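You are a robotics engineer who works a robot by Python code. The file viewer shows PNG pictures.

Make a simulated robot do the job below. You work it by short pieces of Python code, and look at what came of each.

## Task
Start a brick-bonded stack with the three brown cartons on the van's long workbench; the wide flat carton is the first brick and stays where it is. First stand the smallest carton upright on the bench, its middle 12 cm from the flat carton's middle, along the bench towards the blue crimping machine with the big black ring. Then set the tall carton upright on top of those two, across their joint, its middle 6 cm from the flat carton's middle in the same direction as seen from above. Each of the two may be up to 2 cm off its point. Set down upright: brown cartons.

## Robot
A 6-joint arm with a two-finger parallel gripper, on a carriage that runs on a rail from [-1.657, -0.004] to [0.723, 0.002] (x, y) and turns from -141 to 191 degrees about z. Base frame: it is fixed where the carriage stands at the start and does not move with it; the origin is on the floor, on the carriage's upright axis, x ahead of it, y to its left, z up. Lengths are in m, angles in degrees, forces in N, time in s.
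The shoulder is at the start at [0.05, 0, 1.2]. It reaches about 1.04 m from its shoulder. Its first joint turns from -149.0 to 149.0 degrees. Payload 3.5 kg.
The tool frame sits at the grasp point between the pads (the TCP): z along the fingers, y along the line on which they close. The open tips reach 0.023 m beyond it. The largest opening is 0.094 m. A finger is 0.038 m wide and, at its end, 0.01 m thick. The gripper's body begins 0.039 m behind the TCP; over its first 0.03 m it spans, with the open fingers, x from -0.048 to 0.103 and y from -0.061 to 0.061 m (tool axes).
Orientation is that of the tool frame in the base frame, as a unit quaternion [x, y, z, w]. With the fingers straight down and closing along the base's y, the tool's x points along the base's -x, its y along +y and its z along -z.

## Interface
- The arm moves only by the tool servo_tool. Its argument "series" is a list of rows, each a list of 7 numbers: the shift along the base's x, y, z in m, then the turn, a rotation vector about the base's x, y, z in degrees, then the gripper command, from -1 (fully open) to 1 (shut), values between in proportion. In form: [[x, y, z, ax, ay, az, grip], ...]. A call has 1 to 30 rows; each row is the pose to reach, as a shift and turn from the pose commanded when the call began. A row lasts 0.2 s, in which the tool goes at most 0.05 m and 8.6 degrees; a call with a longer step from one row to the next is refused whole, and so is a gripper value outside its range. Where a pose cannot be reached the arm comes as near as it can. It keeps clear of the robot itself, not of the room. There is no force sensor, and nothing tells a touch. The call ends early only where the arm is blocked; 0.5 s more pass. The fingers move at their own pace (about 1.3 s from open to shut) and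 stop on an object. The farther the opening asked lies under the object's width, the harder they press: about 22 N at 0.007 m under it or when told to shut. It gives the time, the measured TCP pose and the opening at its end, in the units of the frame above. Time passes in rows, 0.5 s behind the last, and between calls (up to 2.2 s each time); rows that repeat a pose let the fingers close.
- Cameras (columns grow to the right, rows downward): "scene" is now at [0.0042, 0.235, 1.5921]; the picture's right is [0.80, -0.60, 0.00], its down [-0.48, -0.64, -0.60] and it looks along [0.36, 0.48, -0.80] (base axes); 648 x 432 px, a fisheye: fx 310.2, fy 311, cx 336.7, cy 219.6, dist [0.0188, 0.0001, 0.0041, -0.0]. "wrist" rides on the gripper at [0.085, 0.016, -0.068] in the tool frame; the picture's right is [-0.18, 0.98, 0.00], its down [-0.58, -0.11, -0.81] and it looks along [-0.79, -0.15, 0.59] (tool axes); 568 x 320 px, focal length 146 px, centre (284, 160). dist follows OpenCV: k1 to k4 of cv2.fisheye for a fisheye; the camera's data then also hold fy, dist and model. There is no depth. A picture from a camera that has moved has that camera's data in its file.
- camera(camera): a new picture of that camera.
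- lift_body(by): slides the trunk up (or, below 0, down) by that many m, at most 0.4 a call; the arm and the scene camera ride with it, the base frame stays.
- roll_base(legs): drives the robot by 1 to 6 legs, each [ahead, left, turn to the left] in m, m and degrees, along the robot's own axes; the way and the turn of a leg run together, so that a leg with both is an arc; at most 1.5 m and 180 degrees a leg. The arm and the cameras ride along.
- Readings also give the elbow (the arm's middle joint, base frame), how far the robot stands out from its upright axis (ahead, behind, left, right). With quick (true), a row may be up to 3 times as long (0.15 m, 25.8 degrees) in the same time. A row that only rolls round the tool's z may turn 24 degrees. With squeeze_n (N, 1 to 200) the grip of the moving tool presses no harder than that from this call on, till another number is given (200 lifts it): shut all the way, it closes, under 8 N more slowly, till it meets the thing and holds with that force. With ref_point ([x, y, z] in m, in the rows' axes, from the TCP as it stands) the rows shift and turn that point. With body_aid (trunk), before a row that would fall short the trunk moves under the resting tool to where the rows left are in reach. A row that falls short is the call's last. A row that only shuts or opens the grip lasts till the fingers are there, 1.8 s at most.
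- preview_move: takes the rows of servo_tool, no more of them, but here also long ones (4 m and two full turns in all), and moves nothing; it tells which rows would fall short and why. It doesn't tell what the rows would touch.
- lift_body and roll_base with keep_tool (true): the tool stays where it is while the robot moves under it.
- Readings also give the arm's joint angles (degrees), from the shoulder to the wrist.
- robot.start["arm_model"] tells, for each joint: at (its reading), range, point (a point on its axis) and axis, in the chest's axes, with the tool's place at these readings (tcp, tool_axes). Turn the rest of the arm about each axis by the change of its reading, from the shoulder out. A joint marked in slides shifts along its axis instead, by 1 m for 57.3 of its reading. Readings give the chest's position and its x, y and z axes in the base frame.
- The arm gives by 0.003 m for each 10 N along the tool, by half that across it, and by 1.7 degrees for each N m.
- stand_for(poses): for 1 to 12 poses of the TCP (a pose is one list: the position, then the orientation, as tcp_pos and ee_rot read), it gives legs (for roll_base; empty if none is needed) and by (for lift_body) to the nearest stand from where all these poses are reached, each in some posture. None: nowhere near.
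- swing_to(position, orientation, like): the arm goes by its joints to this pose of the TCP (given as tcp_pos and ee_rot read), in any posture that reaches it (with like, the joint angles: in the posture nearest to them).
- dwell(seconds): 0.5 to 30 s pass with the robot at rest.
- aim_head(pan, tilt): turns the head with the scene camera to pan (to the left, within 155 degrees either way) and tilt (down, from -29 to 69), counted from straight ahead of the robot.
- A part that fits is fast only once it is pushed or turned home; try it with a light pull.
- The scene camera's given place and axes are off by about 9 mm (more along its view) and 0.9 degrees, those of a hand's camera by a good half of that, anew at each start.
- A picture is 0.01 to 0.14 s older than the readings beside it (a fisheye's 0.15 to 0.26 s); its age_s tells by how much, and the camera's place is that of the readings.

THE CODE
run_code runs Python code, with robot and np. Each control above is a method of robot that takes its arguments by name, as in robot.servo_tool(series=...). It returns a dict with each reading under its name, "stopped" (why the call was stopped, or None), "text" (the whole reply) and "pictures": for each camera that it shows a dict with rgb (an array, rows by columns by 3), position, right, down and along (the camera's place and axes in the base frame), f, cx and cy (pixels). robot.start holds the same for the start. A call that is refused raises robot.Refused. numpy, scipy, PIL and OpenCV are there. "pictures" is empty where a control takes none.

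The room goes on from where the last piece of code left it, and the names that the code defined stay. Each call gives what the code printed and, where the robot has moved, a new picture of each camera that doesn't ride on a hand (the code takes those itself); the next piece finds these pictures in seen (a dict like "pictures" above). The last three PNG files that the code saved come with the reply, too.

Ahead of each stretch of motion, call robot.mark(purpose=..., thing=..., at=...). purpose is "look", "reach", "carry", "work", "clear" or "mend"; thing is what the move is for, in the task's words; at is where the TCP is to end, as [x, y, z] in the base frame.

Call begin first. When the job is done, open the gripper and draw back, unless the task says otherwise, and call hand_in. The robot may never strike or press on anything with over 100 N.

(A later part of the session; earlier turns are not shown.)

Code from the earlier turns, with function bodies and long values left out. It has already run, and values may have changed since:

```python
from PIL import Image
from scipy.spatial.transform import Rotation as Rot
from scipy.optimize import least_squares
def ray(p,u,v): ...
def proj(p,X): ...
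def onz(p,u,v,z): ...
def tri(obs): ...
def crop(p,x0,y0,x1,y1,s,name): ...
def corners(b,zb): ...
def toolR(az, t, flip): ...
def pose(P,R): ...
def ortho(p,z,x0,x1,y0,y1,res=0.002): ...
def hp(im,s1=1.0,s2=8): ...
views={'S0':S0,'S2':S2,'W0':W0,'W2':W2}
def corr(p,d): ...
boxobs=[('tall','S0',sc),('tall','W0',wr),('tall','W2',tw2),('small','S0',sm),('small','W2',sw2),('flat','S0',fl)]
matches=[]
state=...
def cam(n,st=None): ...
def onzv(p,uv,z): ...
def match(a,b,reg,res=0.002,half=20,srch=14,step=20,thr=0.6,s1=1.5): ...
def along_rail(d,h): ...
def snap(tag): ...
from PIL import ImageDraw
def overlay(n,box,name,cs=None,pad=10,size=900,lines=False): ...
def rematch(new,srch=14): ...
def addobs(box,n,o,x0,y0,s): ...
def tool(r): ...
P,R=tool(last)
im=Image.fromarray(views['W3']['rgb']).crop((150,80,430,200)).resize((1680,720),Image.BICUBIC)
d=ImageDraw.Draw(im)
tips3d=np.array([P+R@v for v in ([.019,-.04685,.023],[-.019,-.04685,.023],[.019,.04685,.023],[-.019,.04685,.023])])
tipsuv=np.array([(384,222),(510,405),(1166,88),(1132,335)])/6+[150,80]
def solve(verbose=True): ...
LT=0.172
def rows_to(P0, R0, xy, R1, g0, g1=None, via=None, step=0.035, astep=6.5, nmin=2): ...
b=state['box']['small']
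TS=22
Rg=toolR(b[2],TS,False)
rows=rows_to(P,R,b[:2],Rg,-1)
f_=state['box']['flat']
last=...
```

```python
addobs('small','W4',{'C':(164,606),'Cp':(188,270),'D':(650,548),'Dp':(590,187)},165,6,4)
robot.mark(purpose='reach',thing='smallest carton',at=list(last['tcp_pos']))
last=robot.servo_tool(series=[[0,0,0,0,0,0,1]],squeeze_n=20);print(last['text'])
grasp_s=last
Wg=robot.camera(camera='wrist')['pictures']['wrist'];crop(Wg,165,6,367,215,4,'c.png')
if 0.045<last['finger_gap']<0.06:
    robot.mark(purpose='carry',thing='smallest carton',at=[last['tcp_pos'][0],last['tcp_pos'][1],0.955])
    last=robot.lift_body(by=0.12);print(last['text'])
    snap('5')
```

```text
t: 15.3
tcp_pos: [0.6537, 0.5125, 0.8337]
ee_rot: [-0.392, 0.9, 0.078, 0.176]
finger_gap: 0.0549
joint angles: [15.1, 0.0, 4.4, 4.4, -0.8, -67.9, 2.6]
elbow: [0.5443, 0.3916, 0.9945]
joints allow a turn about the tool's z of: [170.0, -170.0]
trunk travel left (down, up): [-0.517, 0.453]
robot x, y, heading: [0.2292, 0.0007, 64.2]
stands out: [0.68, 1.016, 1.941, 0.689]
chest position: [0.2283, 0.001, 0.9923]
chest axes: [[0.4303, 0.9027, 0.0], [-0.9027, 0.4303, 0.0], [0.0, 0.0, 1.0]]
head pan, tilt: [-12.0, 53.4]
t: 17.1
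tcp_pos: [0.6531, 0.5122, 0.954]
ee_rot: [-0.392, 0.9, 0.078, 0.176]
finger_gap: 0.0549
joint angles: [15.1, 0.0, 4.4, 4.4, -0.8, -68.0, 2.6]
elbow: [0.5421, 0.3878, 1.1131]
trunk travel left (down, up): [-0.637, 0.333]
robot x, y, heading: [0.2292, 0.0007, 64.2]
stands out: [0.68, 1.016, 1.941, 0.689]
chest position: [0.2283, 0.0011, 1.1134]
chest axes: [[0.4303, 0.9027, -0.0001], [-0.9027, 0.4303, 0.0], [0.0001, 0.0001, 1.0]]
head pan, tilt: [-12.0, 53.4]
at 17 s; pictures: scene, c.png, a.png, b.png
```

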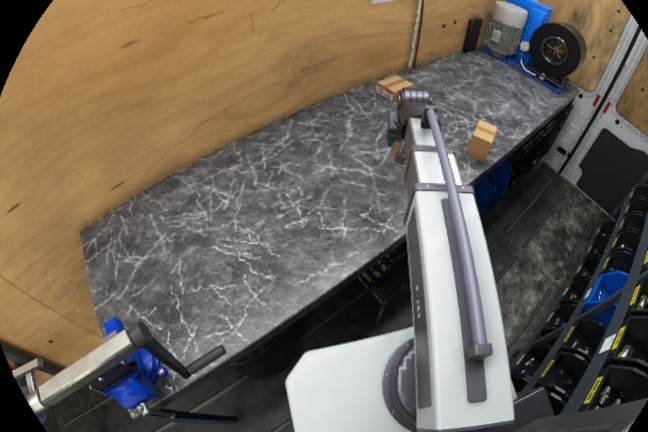

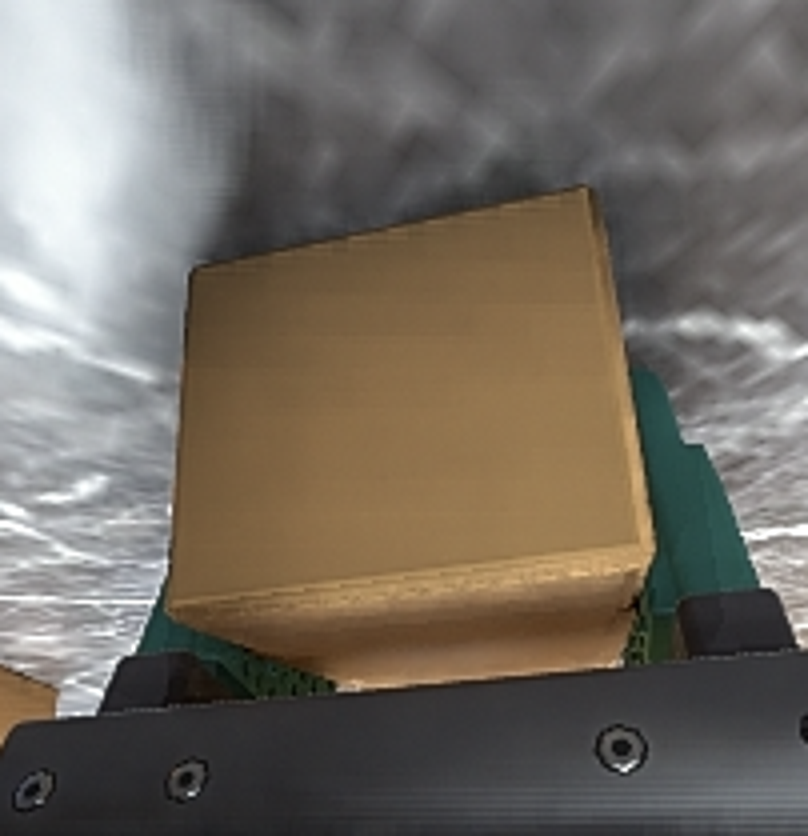

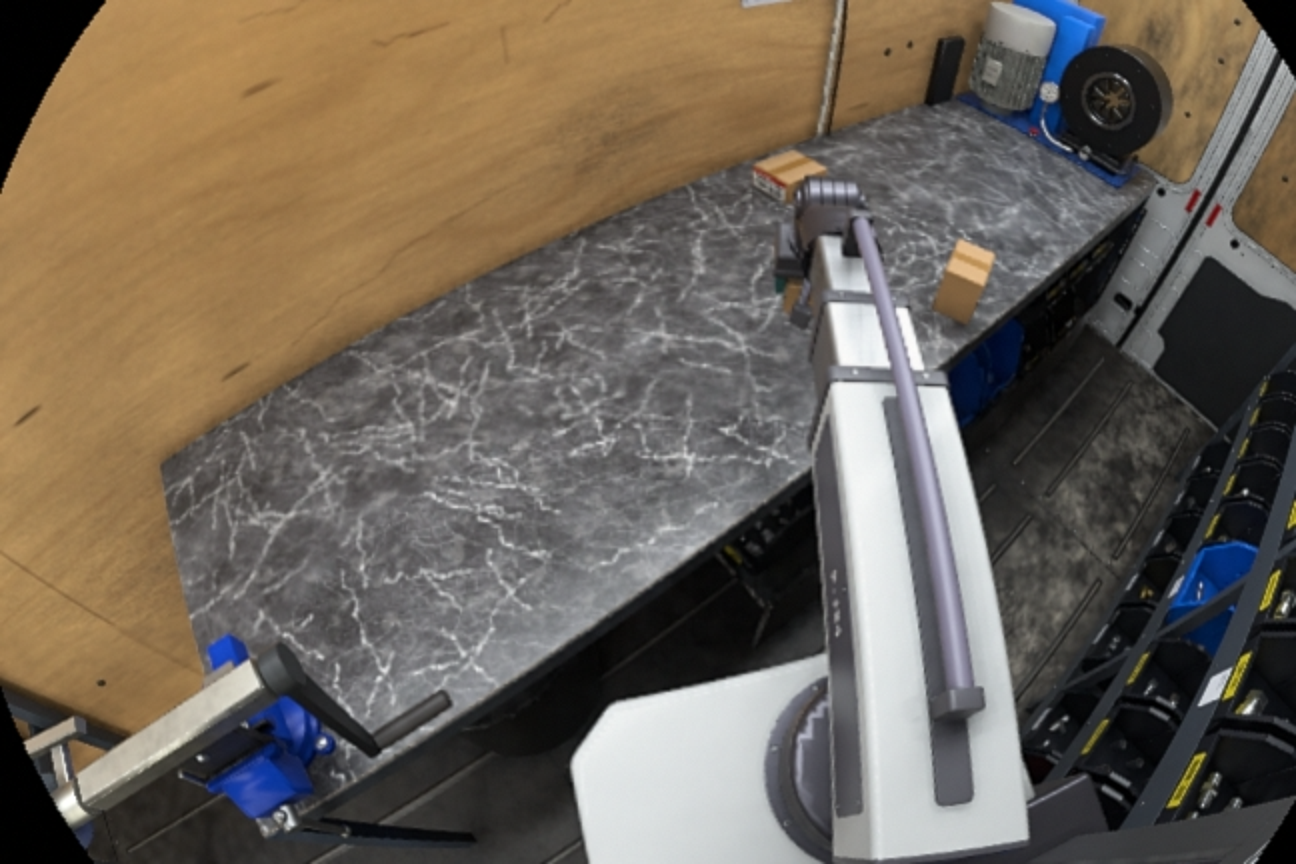

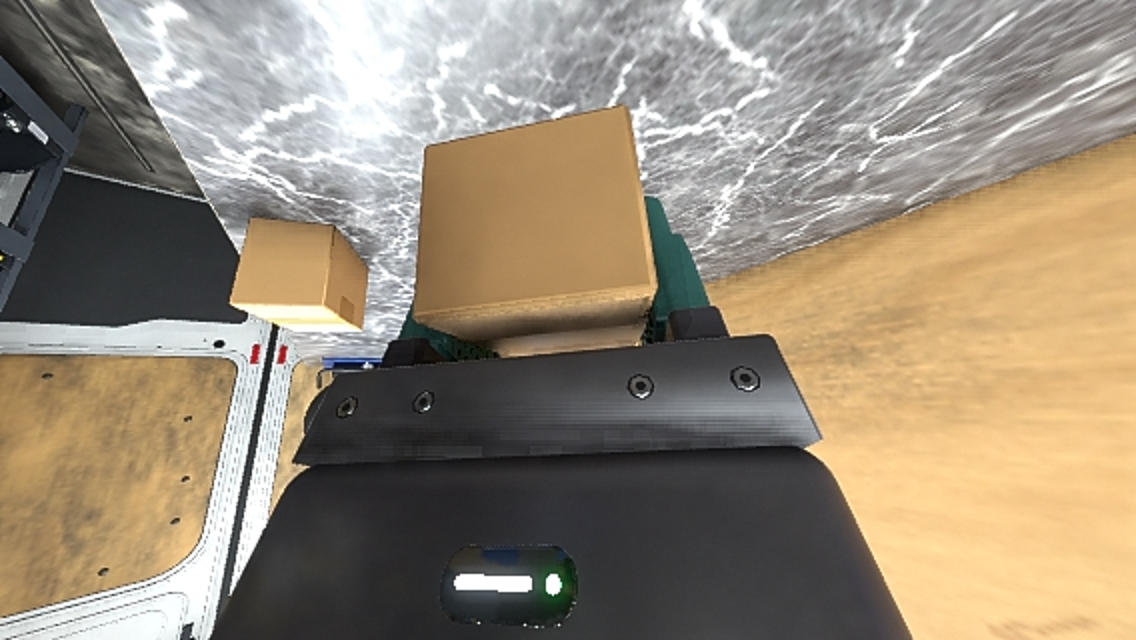

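```python
robot.mark(purpose='carry',thing='smallest carton',at=[1.132,0.866,0.834])
last=robot.roll_base(legs=[along_rail(0.492,64.4)]);print(last['text'])
snap('6')
rematch([('S3','S4',(0.0,1.7,0.34,1.0)),('S3','S6',(0.1,1.7,0.34,1.0)),('S6','W6',(0.9,1.6,0.36,1.0)),('S3','W5',(0.4,1.2,0.36,1.0))])
overlay('S6','flat','c.png')
```

```text
t: 20.1
tcp_pos: [1.1373, 0.5142, 0.9532]
ee_rot: [-0.393, 0.899, 0.077, 0.175]
finger_gap: 0.0002
joint angles: [15.0, 0.0, 4.3, 4.3, -1.0, -67.9, 2.7]
elbow: [1.0286, 0.3876, 1.1124]
trunk travel left (down, up): [-0.637, 0.333]
robot x, y, heading: [0.7109, 0.0011, 64.7]
stands out: [0.675, 1.223, 2.381, 0.25]
chest position: [0.7142, 0.0027, 1.112]
chest axes: [[0.429, 0.9033, 0.0], [-0.9033, 0.429, -0.0001], [-0.0001, 0.0001, 1.0]]
head pan, tilt: [-12.0, 53.4]
S3 S4 368 [-0.004  -0.0012] [0.003  0.0013]
S3 S6 261 [ 0.0025 -0.0005] [0.0012 0.0018]
S6 W6 62 [0.0017 0.0004] [0.0008 0.0009]
S3 W5 35 [ 0.0001 -0.0025] [0.0007 0.0012]
S3 S4 410 [ 0.0002 -0.    ] [0.0004 0.0005]
S3 S6 295 [ 0. -0.] [0.0005 0.0005]
S6 W6 67 [-0.0001 -0.0001] [0.0005 0.0004]
S3 W5 31 [-0.     -0.0002] [0.0004 0.0004]
zb 0.799 +- 0.0011
S [0.0019 0.0059 0.021 ] [-0.5654  0.0277  0.6303]
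W [0.0017 0.0047 0.0062] [ 0.1257  0.2207 -0.1972]
tall [ 0.9922  0.4224 20.262   0.1087  0.069   0.0882]
small [ 0.6523  0.5117 46.7422  0.0749  0.0547  0.0479]
flat [1.0095 0.864  1.5036 0.1272 0.0982 0.043 ]
[(('tall', 'S0'), 6, 0.86), (('tall', 'W0'), 7, 0.92), (('tall', 'W2'), 7, 0.7), (('small', 'S0'), 6, 0.75), (('small', 'W2'), 4, 0.93), (('flat', 'S0'), 7, 0.39), (('small', 'W3'), 6, 0.53), (('tall', 'W3'), 7, 0.43), (('small', 'W4'), 4, 0.58), ('tips', 4, 0.77), (('S0', 'S2'), 82, 0.18), (('S0', 'W2'), 111, 0.18), (('S0', 'S3'), 85, 0.17), (('S0', 'W3'), 107, 0.3), (('W2', 'W3'), 29, 0.29), (('S3', 'S4'), 82, 0.16), (('S3', 'S6'), 99, 0.21), (('S6', 'W6'), 67, 0.21), (('S3', 'W5'), 31, 0.21)]
S6 flat origin 262 104 scale 13 {'A': (534, 137), 'Ap': (546, 260), 'B': (748, 295), 'Bp': (755, 422), 'C': (342, 499), 'Cp': (361, 628), 'D': (141, 324), 'Dp': (164, 449)}
at 20 s; pictures: scene, a.png, b.png, c.png
```

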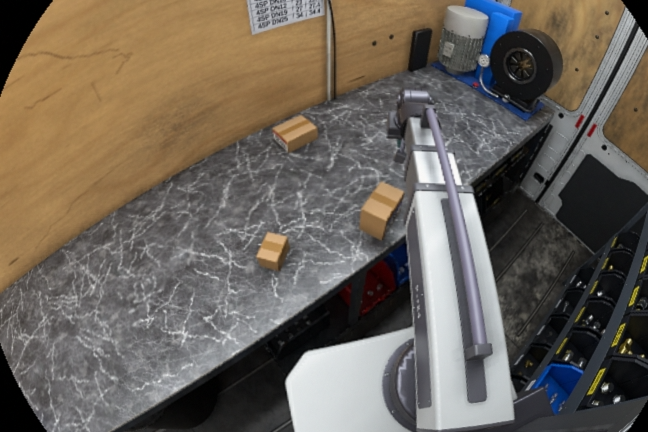

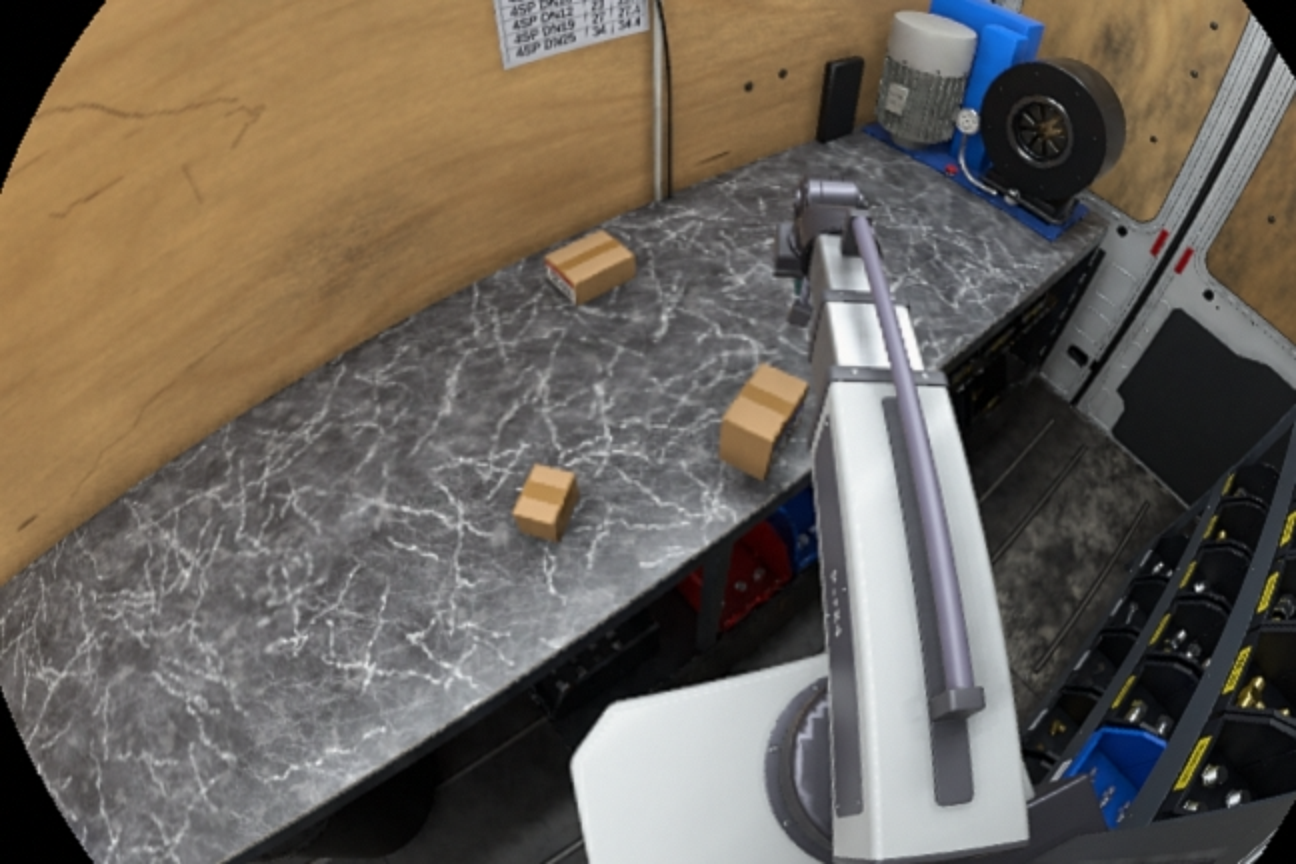

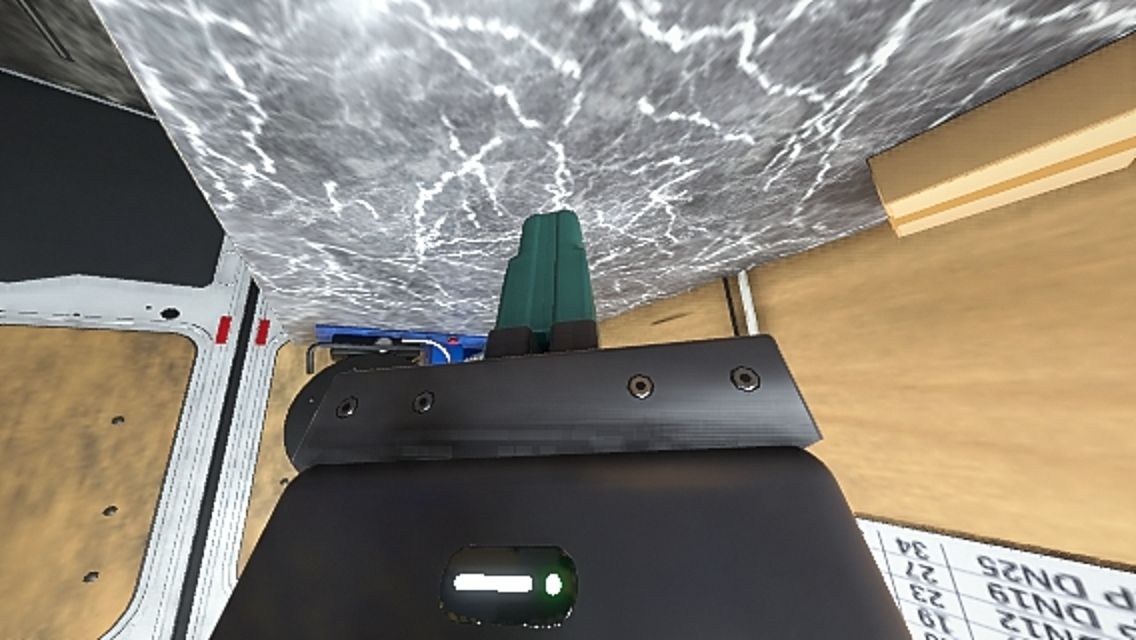

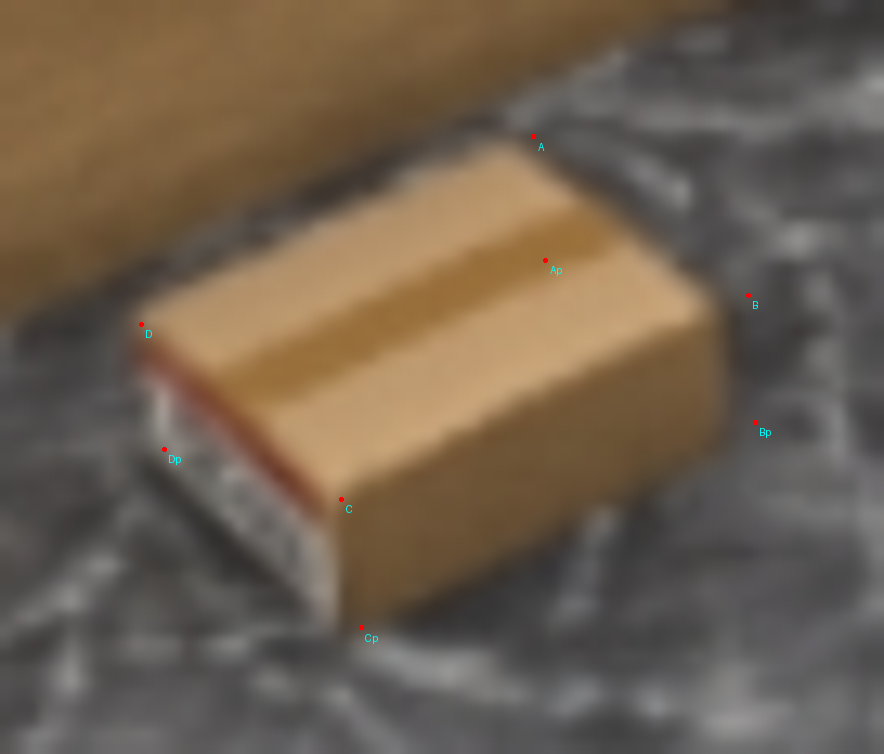

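```python
addobs('flat','S6',{'A':(510,138),'B':(722,302),'Bp':(732,432),'C':(332,497),'Cp':(350,636),'D':(128,322),'Dp':(152,452)},262,104,13)
state['box']['small2']=np.array([0.71,0.53,50,.075,.055,.048])
crop(views['S6'],250,225,298,277,18,'a.png')
overlay('S6','tall','b.png')
overlay('S4','flat','c.png')
```

```text
S6 tall origin 349 171 scale 11 {'A': (358, 111), 'Ap': (322, 343), 'B': (617, 226), 'Bp': (560, 454), 'C': (417, 546), 'Cp': (370, 764), 'D': (140, 414), 'Dp': (119, 639)}
S4 flat origin 367 41 scale 14 {'A': (464, 151), 'Ap': (449, 278), 'B': (721, 270), 'Bp': (700, 401), 'C': (427, 373), 'Cp': (410, 511), 'D': (165, 246), 'Dp': (154, 380)}
at 20 s; pictures: a.png, b.png, c.png
```

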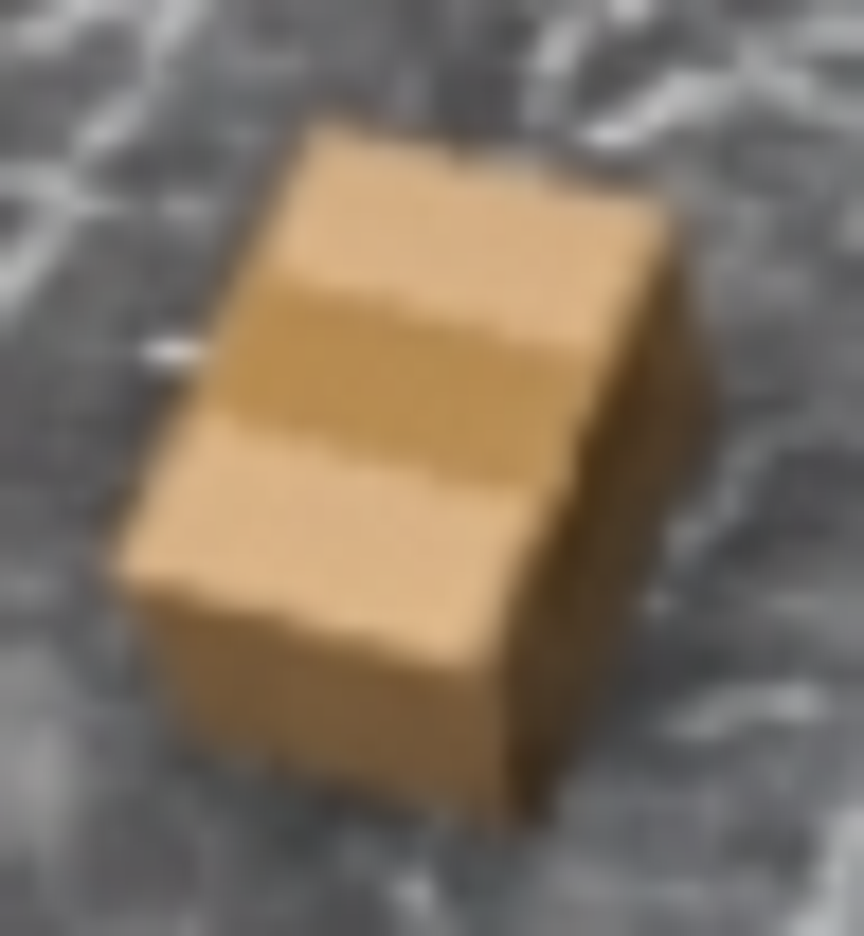

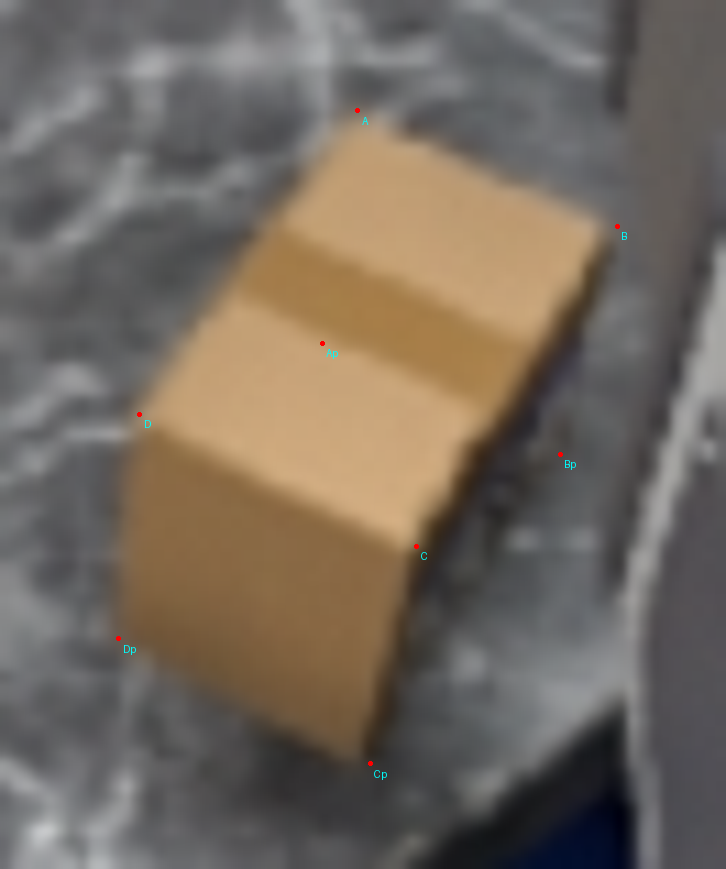

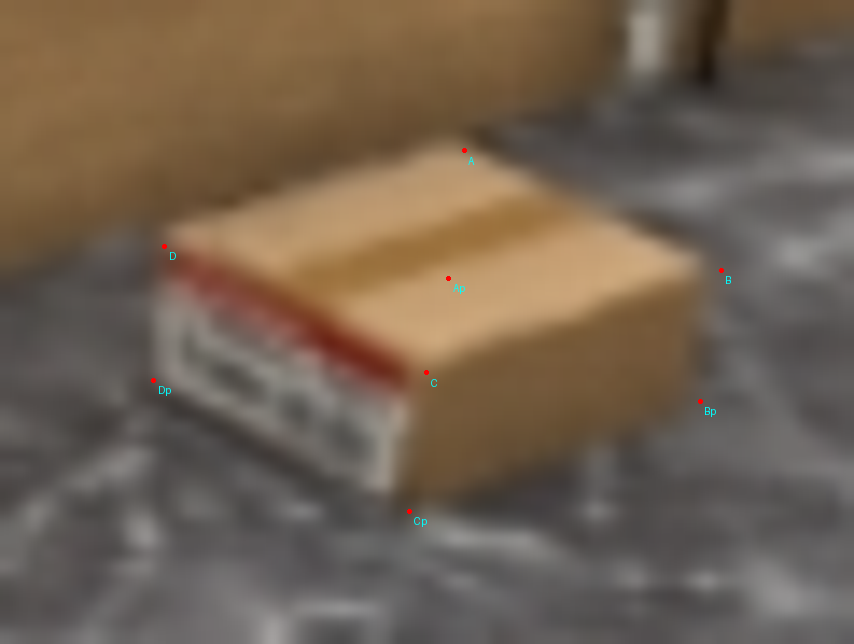

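```python
addobs('small2','S6',{'A':(318,116),'B':(682,205),'C':(492,675),'D':(105,572),'Cp':(535,838),'Dp':(188,738),'Bp':(722,400)},250,225,18)
addobs('tall','S6',{'A':(356,112),'B':(612,225),'C':(410,552),'D':(134,414),'Cp':(364,770),'Dp':(112,638)},349,171,11)
addobs('flat','S4',{'A':(456,138),'B':(708,262),'C':(420,372),'D':(158,236),'Cp':(402,510),'Dp':(150,378),'Bp':(692,402)},367,41,14)
solve()
P,R=tool(last);b=state['box']['small2']
Rg=toolR(b[2],TS,False)
rows=rows_to(P,R,b[:2],Rg,1,-1,via=[0.88,0.53]);print(np.array(rows))
print(robot.preview_move(series=rows)['text'])
```

```text
zb 0.7991 +- 0.0011
S [0.0024 0.0055 0.021 ] [-0.5931  0.0067  0.61  ]
W [0.0016 0.0047 0.0062] [ 0.135   0.2517 -0.2054]
tall [ 0.9914  0.4226 20.2293  0.1088  0.0689  0.0883]
small [ 0.6522  0.5117 46.7689  0.0749  0.0547  0.0479]
flat [1.0046 0.8632 1.3971 0.1237 0.0983 0.0457]
small2 [ 0.7061  0.504  36.5734  0.0747  0.0548  0.0488]
[(('tall', 'S0'), 6, 0.91), (('tall', 'W0'), 7, 0.97), (('tall', 'W2'), 7, 0.68), (('small', 'S0'), 6, 0.77), (('small', 'W2'), 4, 0.94), (('flat', 'S0'), 7, 0.81), (('small', 'W3'), 6, 0.53), (('tall', 'W3'), 7, 0.34), (('small', 'W4'), 4, 0.58), (('flat', 'S6'), 7, 0.51), (('small2', 'S6'), 7, 0.5), (('tall', 'S6'), 6, 0.43), (('flat', 'S4'), 7, 0.59), ('tips', 4, 0.77), (('S0', 'S2'), 82, 0.18), (('S0', 'W2'), 111, 0.19), (('S0', 'S3'), 85, 0.18), (('S0', 'W3'), 107, 0.3), (('W2', 'W3'), 29, 0.28), (('S3', 'S4'), 82, 0.16), (('S3', 'S6'), 99, 0.22), (('S6', 'W6'), 67, 0.21), (('S3', 'W5'), 31, 0.21)]
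[[ -0.0196   0.0053  -0.      -0.0035   0.0003  -0.4999   0.8462]
 [ -0.0457   0.0113  -0.      -0.0081   0.0006  -1.1599   0.6923]
 [ -0.077    0.0173  -0.      -0.0135   0.001   -1.9509   0.5385]
 [ -0.1125   0.0224  -0.      -0.0197   0.0015  -2.8438   0.3846]
 [ -0.1511   0.0258  -0.      -0.0265   0.002   -3.8096   0.2308]
 [ -0.1917   0.0272  -0.      -0.0335   0.0025  -4.819    0.0769]
 [ -0.2331   0.0262  -0.      -0.0406   0.003   -5.8429  -0.0769]
 [ -0.2742   0.0229  -0.      -0.0476   0.0035  -6.8523  -0.2308]
 [ -0.3137   0.0176  -0.      -0.0543   0.004   -7.8181  -0.3846]
 [ -0.3504   0.0108  -0.0001  -0.0605   0.0045  -8.711   -0.5385]
 [ -0.3831   0.0033  -0.0001  -0.066    0.0049  -9.502   -0.6923]
 [ -0.4104  -0.004   -0.0001  -0.0706   0.0052 -10.162   -0.8462]
 [ -0.4312  -0.0102  -0.0001  -0.074    0.0055 -10.6619  -1.    ]]
every row is in reach
at 20 s; pictures: scene
```

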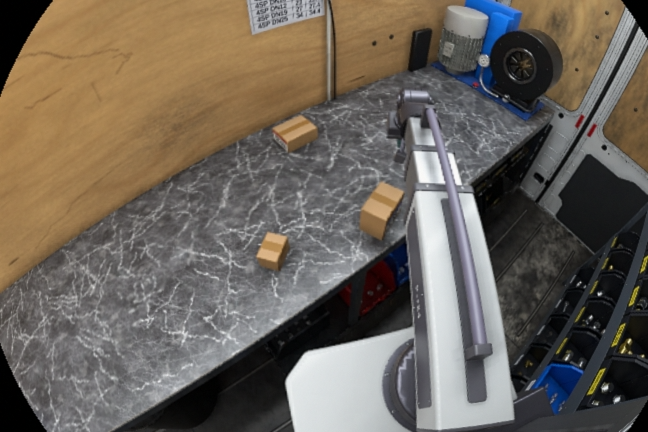

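```python
robot.mark(purpose='mend',thing='smallest carton',at=[float(b[0]),float(b[1]),0.832])
last=robot.servo_tool(series=rows,squeeze_n=200);print(last['text'])
snap('7')
overlay('W7','small2','c.png',pad=20,lines=True)
```

```text
t: 23.3
tcp_pos: [0.7052, 0.5049, 0.9524]
ee_rot: [-0.305, 0.933, 0.06, 0.183]
finger_gap: 0.0938
joint angles: [-36.5, 0.0, 0.8, 0.8, -20.3, -80.7, 66.4]
elbow: [0.6725, 0.3665, 1.1132]
joints allow a turn about the tool's z of: [100.0, -230.0]
trunk travel left (down, up): [-0.637, 0.333]
robot x, y, heading: [0.7114, 0.0011, 64.7]
stands out: [0.5, 1.223, 2.382, 0.25]
chest position: [0.7166, 0.0014, 1.1114]
chest axes: [[0.429, 0.9033, 0.0], [-0.9033, 0.429, 0.0], [0.0, 0.0, 1.0]]
head pan, tilt: [-12.0, 53.4]
W7 small2 origin 199 0 scale 7 {'A': (742, 467), 'Ap': (712, 234), 'B': (410, 533), 'Bp': (404, 307), 'C': (142, -76), 'Cp': (162, -382), 'D': (714, -250), 'Dp': (666, -560)}
at 23 s; pictures: scene, a.png, b.png, c.png
```

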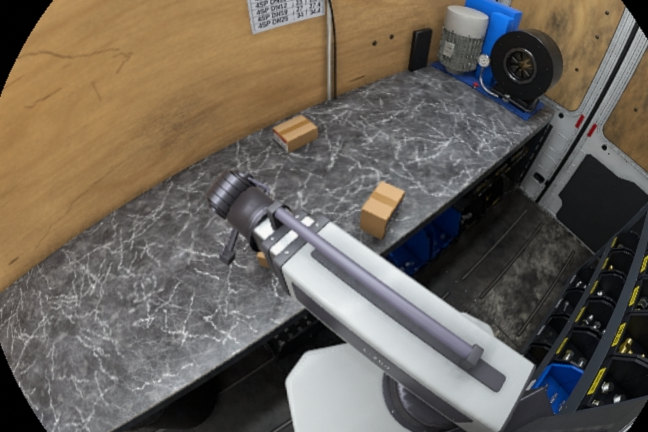

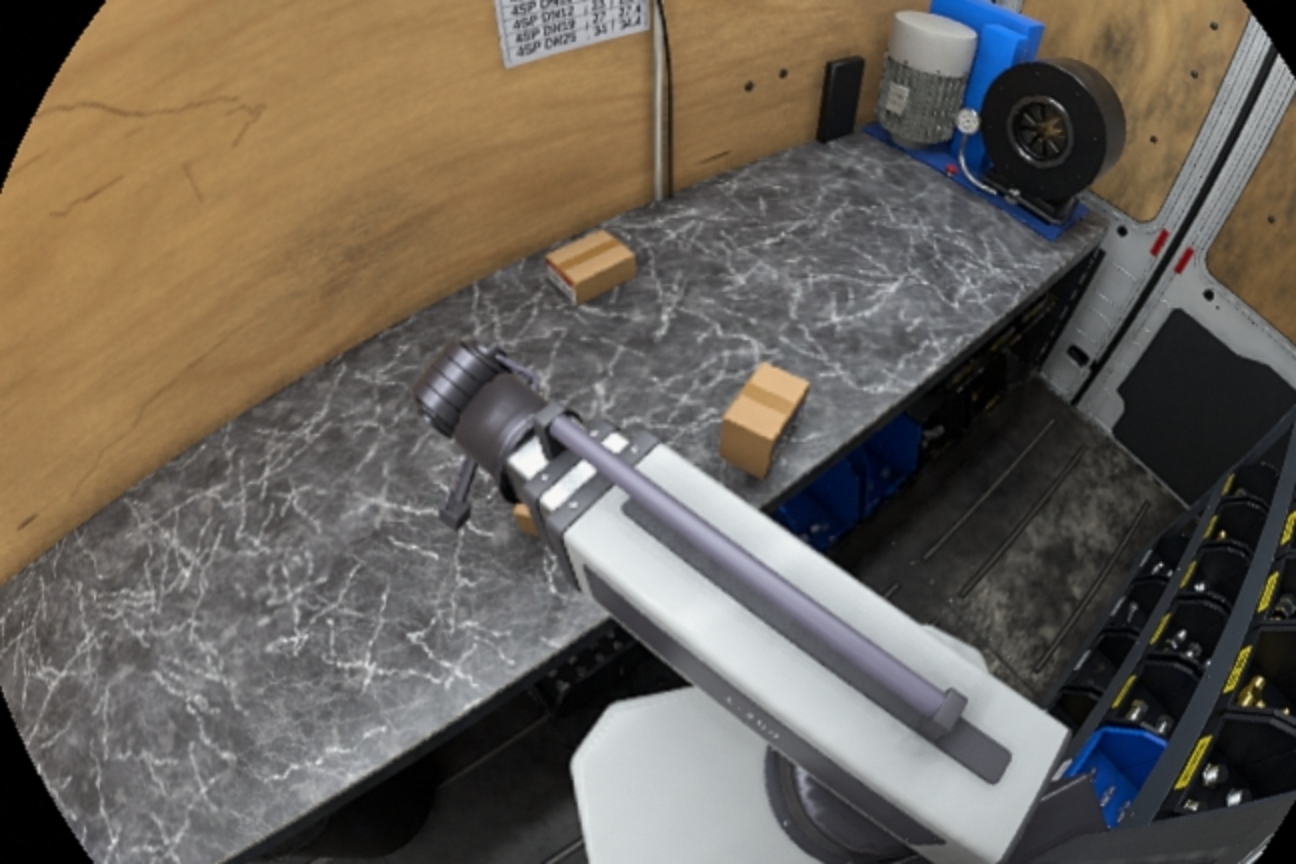

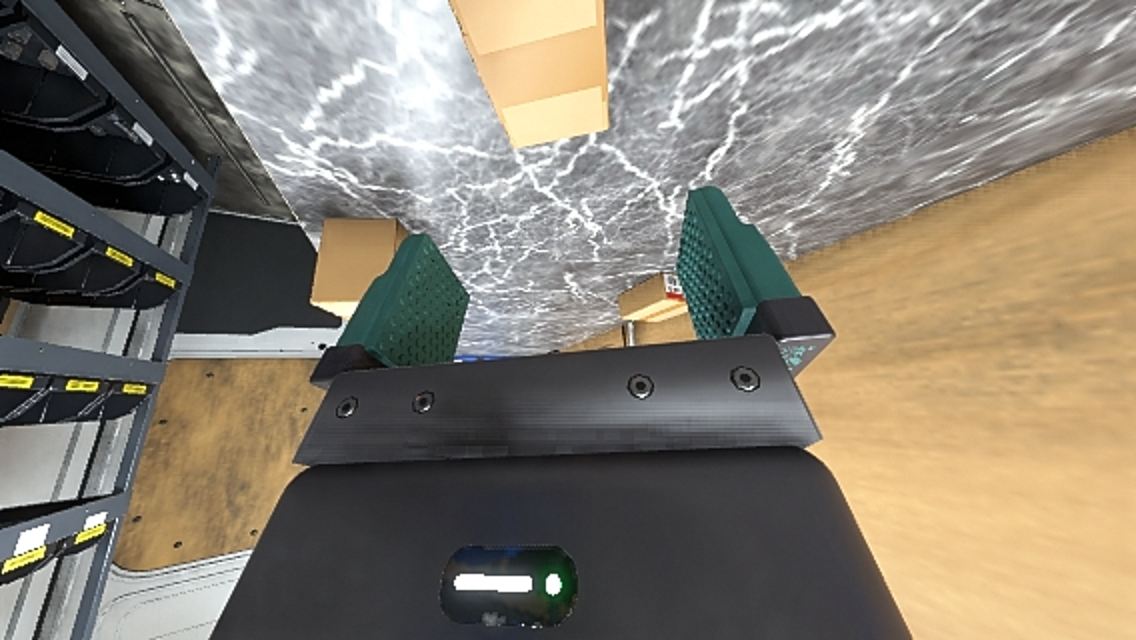

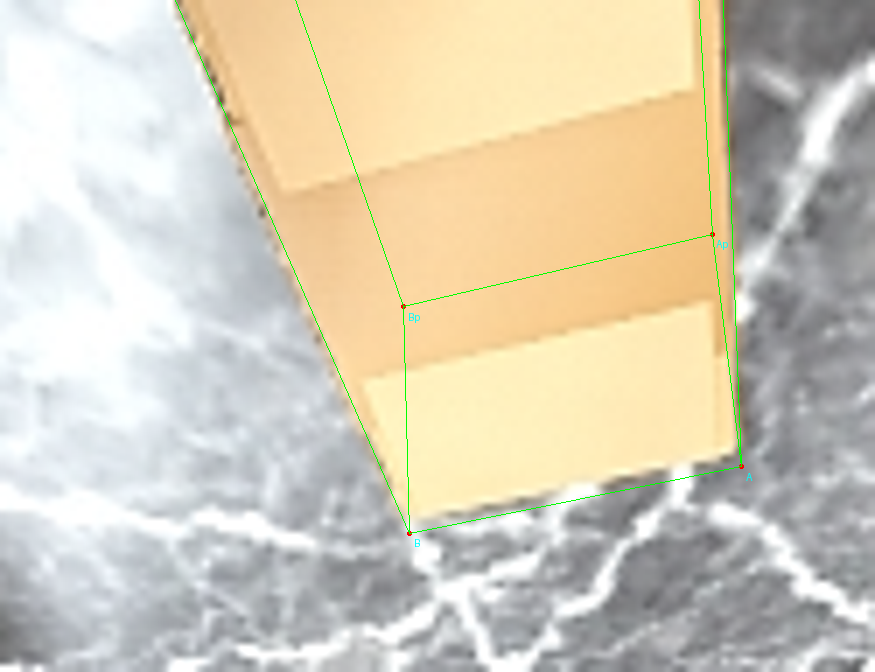

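```python
c=cam('S7');sh=np.array([0.7166+.05*.429,.0014+.05*.9033]);a=np.radians(64.6+36.5);ax=np.array([np.cos(a),np.sin(a)]);lf=np.array([-ax[1],ax[0]])
for z in (1.15,1.16,1.17,1.18,1.19):
    print(z,[(round((onz(c,u/2,v/2,z)[:2]-sh)@ax,3),round((onz(c,u/2,v/2,z)[:2]-sh)@lf,3)) for u,v in ((568,533),(657,445))])
for z in (1.02,1.04,1.06,1.08):
    print(z,[(round((onz(c,u/2,v/2,z)[:2]-sh)@ax,3),round((onz(c,u/2,v/2,z)[:2]-sh)@lf,3)) for u,v in ((580,588),)])
last=robot.lift_body(by=float(0.832-last['tcp_pos'][2]));print(last['tcp_pos'],last['stopped'])
views['W8']=robot.camera(camera='wrist')['pictures']['wrist']
overlay('W8','small2','a.png',pad=40,lines=True)
if not last['stopped']:
    last=robot.servo_tool(series=[[0,0,0,0,0,0,1]]);grasp_s=last;print(last['tcp_pos'],last['finger_gap'])
    Wg=robot.camera(camera='wrist')['pictures']['wrist'];crop(Wg,165,6,367,215,4,'b.png')
    if 0.045<last['finger_gap']<0.06:
        robot.mark(purpose='carry',thing='smallest carton',at=[1.1246,0.8635,0.832])
        last=robot.lift_body(by=0.075);print(last['text'])
        Wl=robot.camera(camera='wrist')['pictures']['wrist'];crop(Wl,165,6,367,215,4,'c.png')
```

```text
1.15 [(np.float64(0.245), np.float64(0.04)), (np.float64(0.248), np.float64(-0.044))]
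1.16 [(np.float64(0.24), np.float64(0.042)), (np.float64(0.243), np.float64(-0.039))]
1.17 [(np.float64(0.235), np.float64(0.045)), (np.float64(0.238), np.float64(-0.034))]
1.18 [(np.float64(0.231), np.float64(0.048)), (np.float64(0.233), np.float64(-0.029))]
1.19 [(np.float64(0.226), np.float64(0.05)), (np.float64(0.228), np.float64(-0.024))]
1.02 [(np.float64(0.265), np.float64(0.034))]
1.04 [(np.float64(0.258), np.float64(0.038))]
1.06 [(np.float64(0.25), np.float64(0.042))]
1.08 [(np.float64(0.242), np.float64(0.046))]
[0.7061, 0.5034, 0.8314] None
W8 small2 origin 167 12 scale 4 {'A': (610, 649), 'Ap': (585, 450), 'B': (374, 670), 'Bp': (369, 480), 'C': (163, 599), 'Cp': (186, 249), 'D': (658, 542), 'Dp': (599, 162)}
[0.7061, 0.5033, 0.8314] 0.0547
t: 28.1
tcp_pos: [0.7054, 0.5038, 0.9104]
ee_rot: [-0.306, 0.932, 0.06, 0.183]
finger_gap: 0.0547
joint angles: [-36.5, 0.0, 0.8, 0.8, -20.2, -80.7, 66.4]
elbow: [0.6723, 0.3653, 1.0687]
trunk travel left (down, up): [-0.592, 0.378]
robot x, y, heading: [0.7114, 0.0011, 64.7]
stands out: [0.491, 1.223, 2.382, 0.25]
chest position: [0.7156, 0.0026, 1.0675]
chest axes: [[0.429, 0.9033, 0.0], [-0.9033, 0.429, 0.0001], [0.0001, 0.0, 1.0]]
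head pan, tilt: [-12.0, 53.4]
at 28 s; pictures: scene, a.png, b.png, c.png
```

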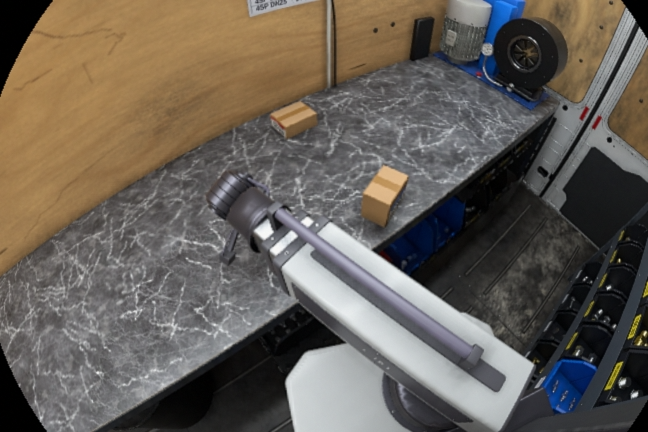

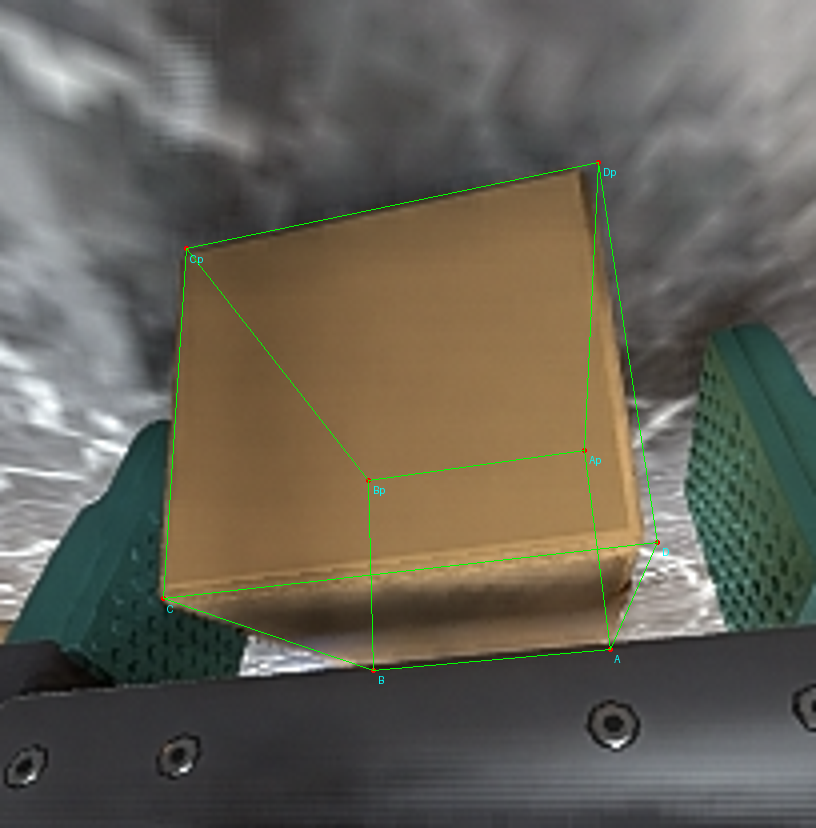

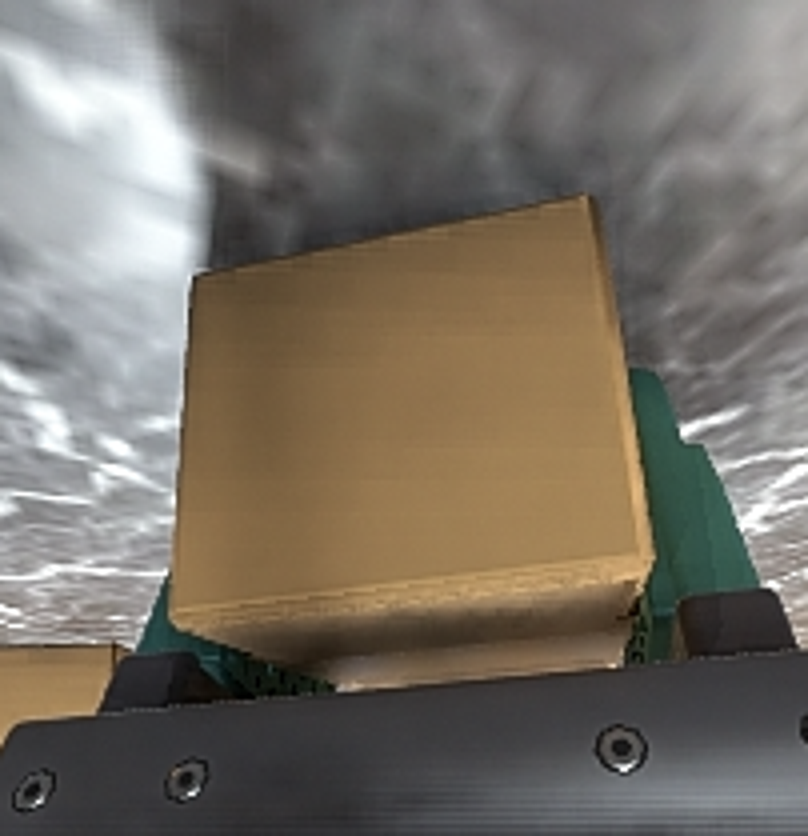

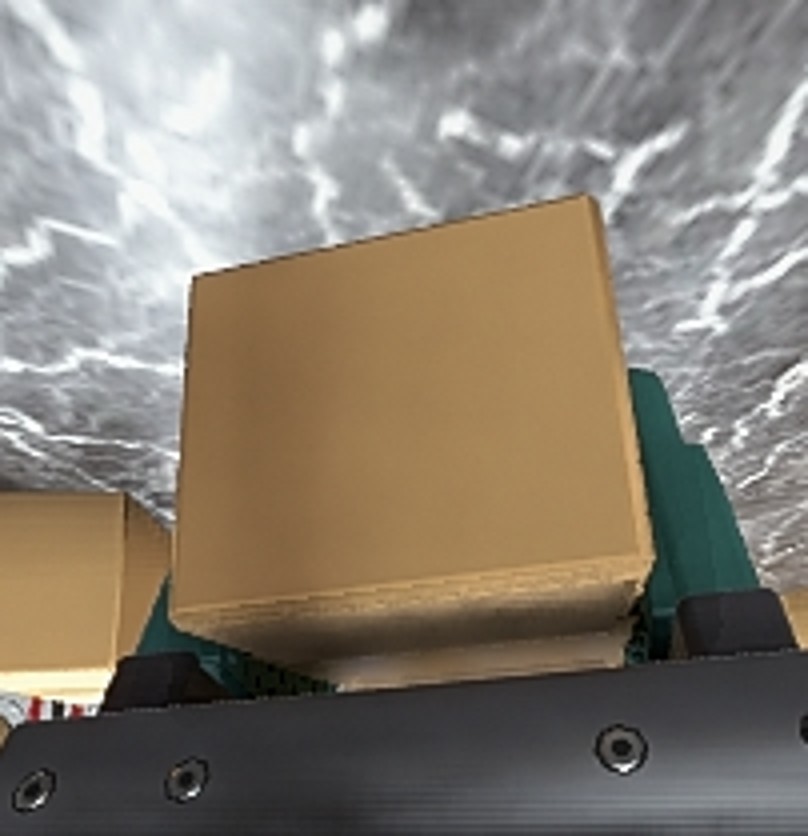

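```python
P,R=tool(last);f_=state['box']['flat']
tgt=f_[:2]+[0.12,0.0003]
rows=rows_to(P,R,tgt,toolR(91,TS,False),1,step=0.03);print(len(rows),rows[-1])
pv=robot.preview_move(series=rows)['text'];print(pv)
if pv.startswith('every row'):
    robot.mark(purpose='carry',thing='smallest carton',at=[float(tgt[0]),float(tgt[1]),0.832])
    last=robot.servo_tool(series=rows);print(last['text'])
    snap('9')
    overlay('W9','flat','c.png',pad=20)
```

```text
19 [0.41923967409479745, 0.3597062432388277, -0.00024255025514008377, -0.19579629829314407, 0.10724014582352939, 54.648948558421125, 1.0]
every row is in reach
t: 32.3
tcp_pos: [1.1246, 0.8632, 0.9074]
ee_rot: [0.7, -0.689, -0.134, -0.136]
finger_gap: 0.0547
joint angles: [2.0, 0.0, 12.8, 12.8, 10.5, -70.7, -30.1]
elbow: [1.0816, 0.7106, 1.0666]
joints allow a turn about the tool's z of: [200.0, -140.0]
trunk travel left (down, up): [-0.592, 0.378]
robot x, y, heading: [0.7114, 0.0011, 64.7]
stands out: [0.994, 1.223, 2.382, 0.25]
chest position: [0.7137, 0.0013, 1.0664]
chest axes: [[0.429, 0.9033, 0.0], [-0.9033, 0.429, 0.0], [0.0, 0.0, 1.0]]
head pan, tilt: [-12.0, 53.4]
W9 flat origin 313 0 scale 3 {'A': (80, 315), 'Ap': (61, 214), 'B': (199, -68), 'Bp': (141, -232), 'C': (1408, -397), 'Cp': (1099, -549), 'D': (477, 254), 'Dp': (426, 145)}
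at 32 s; pictures: scene, a.png, b.png, c.png
```

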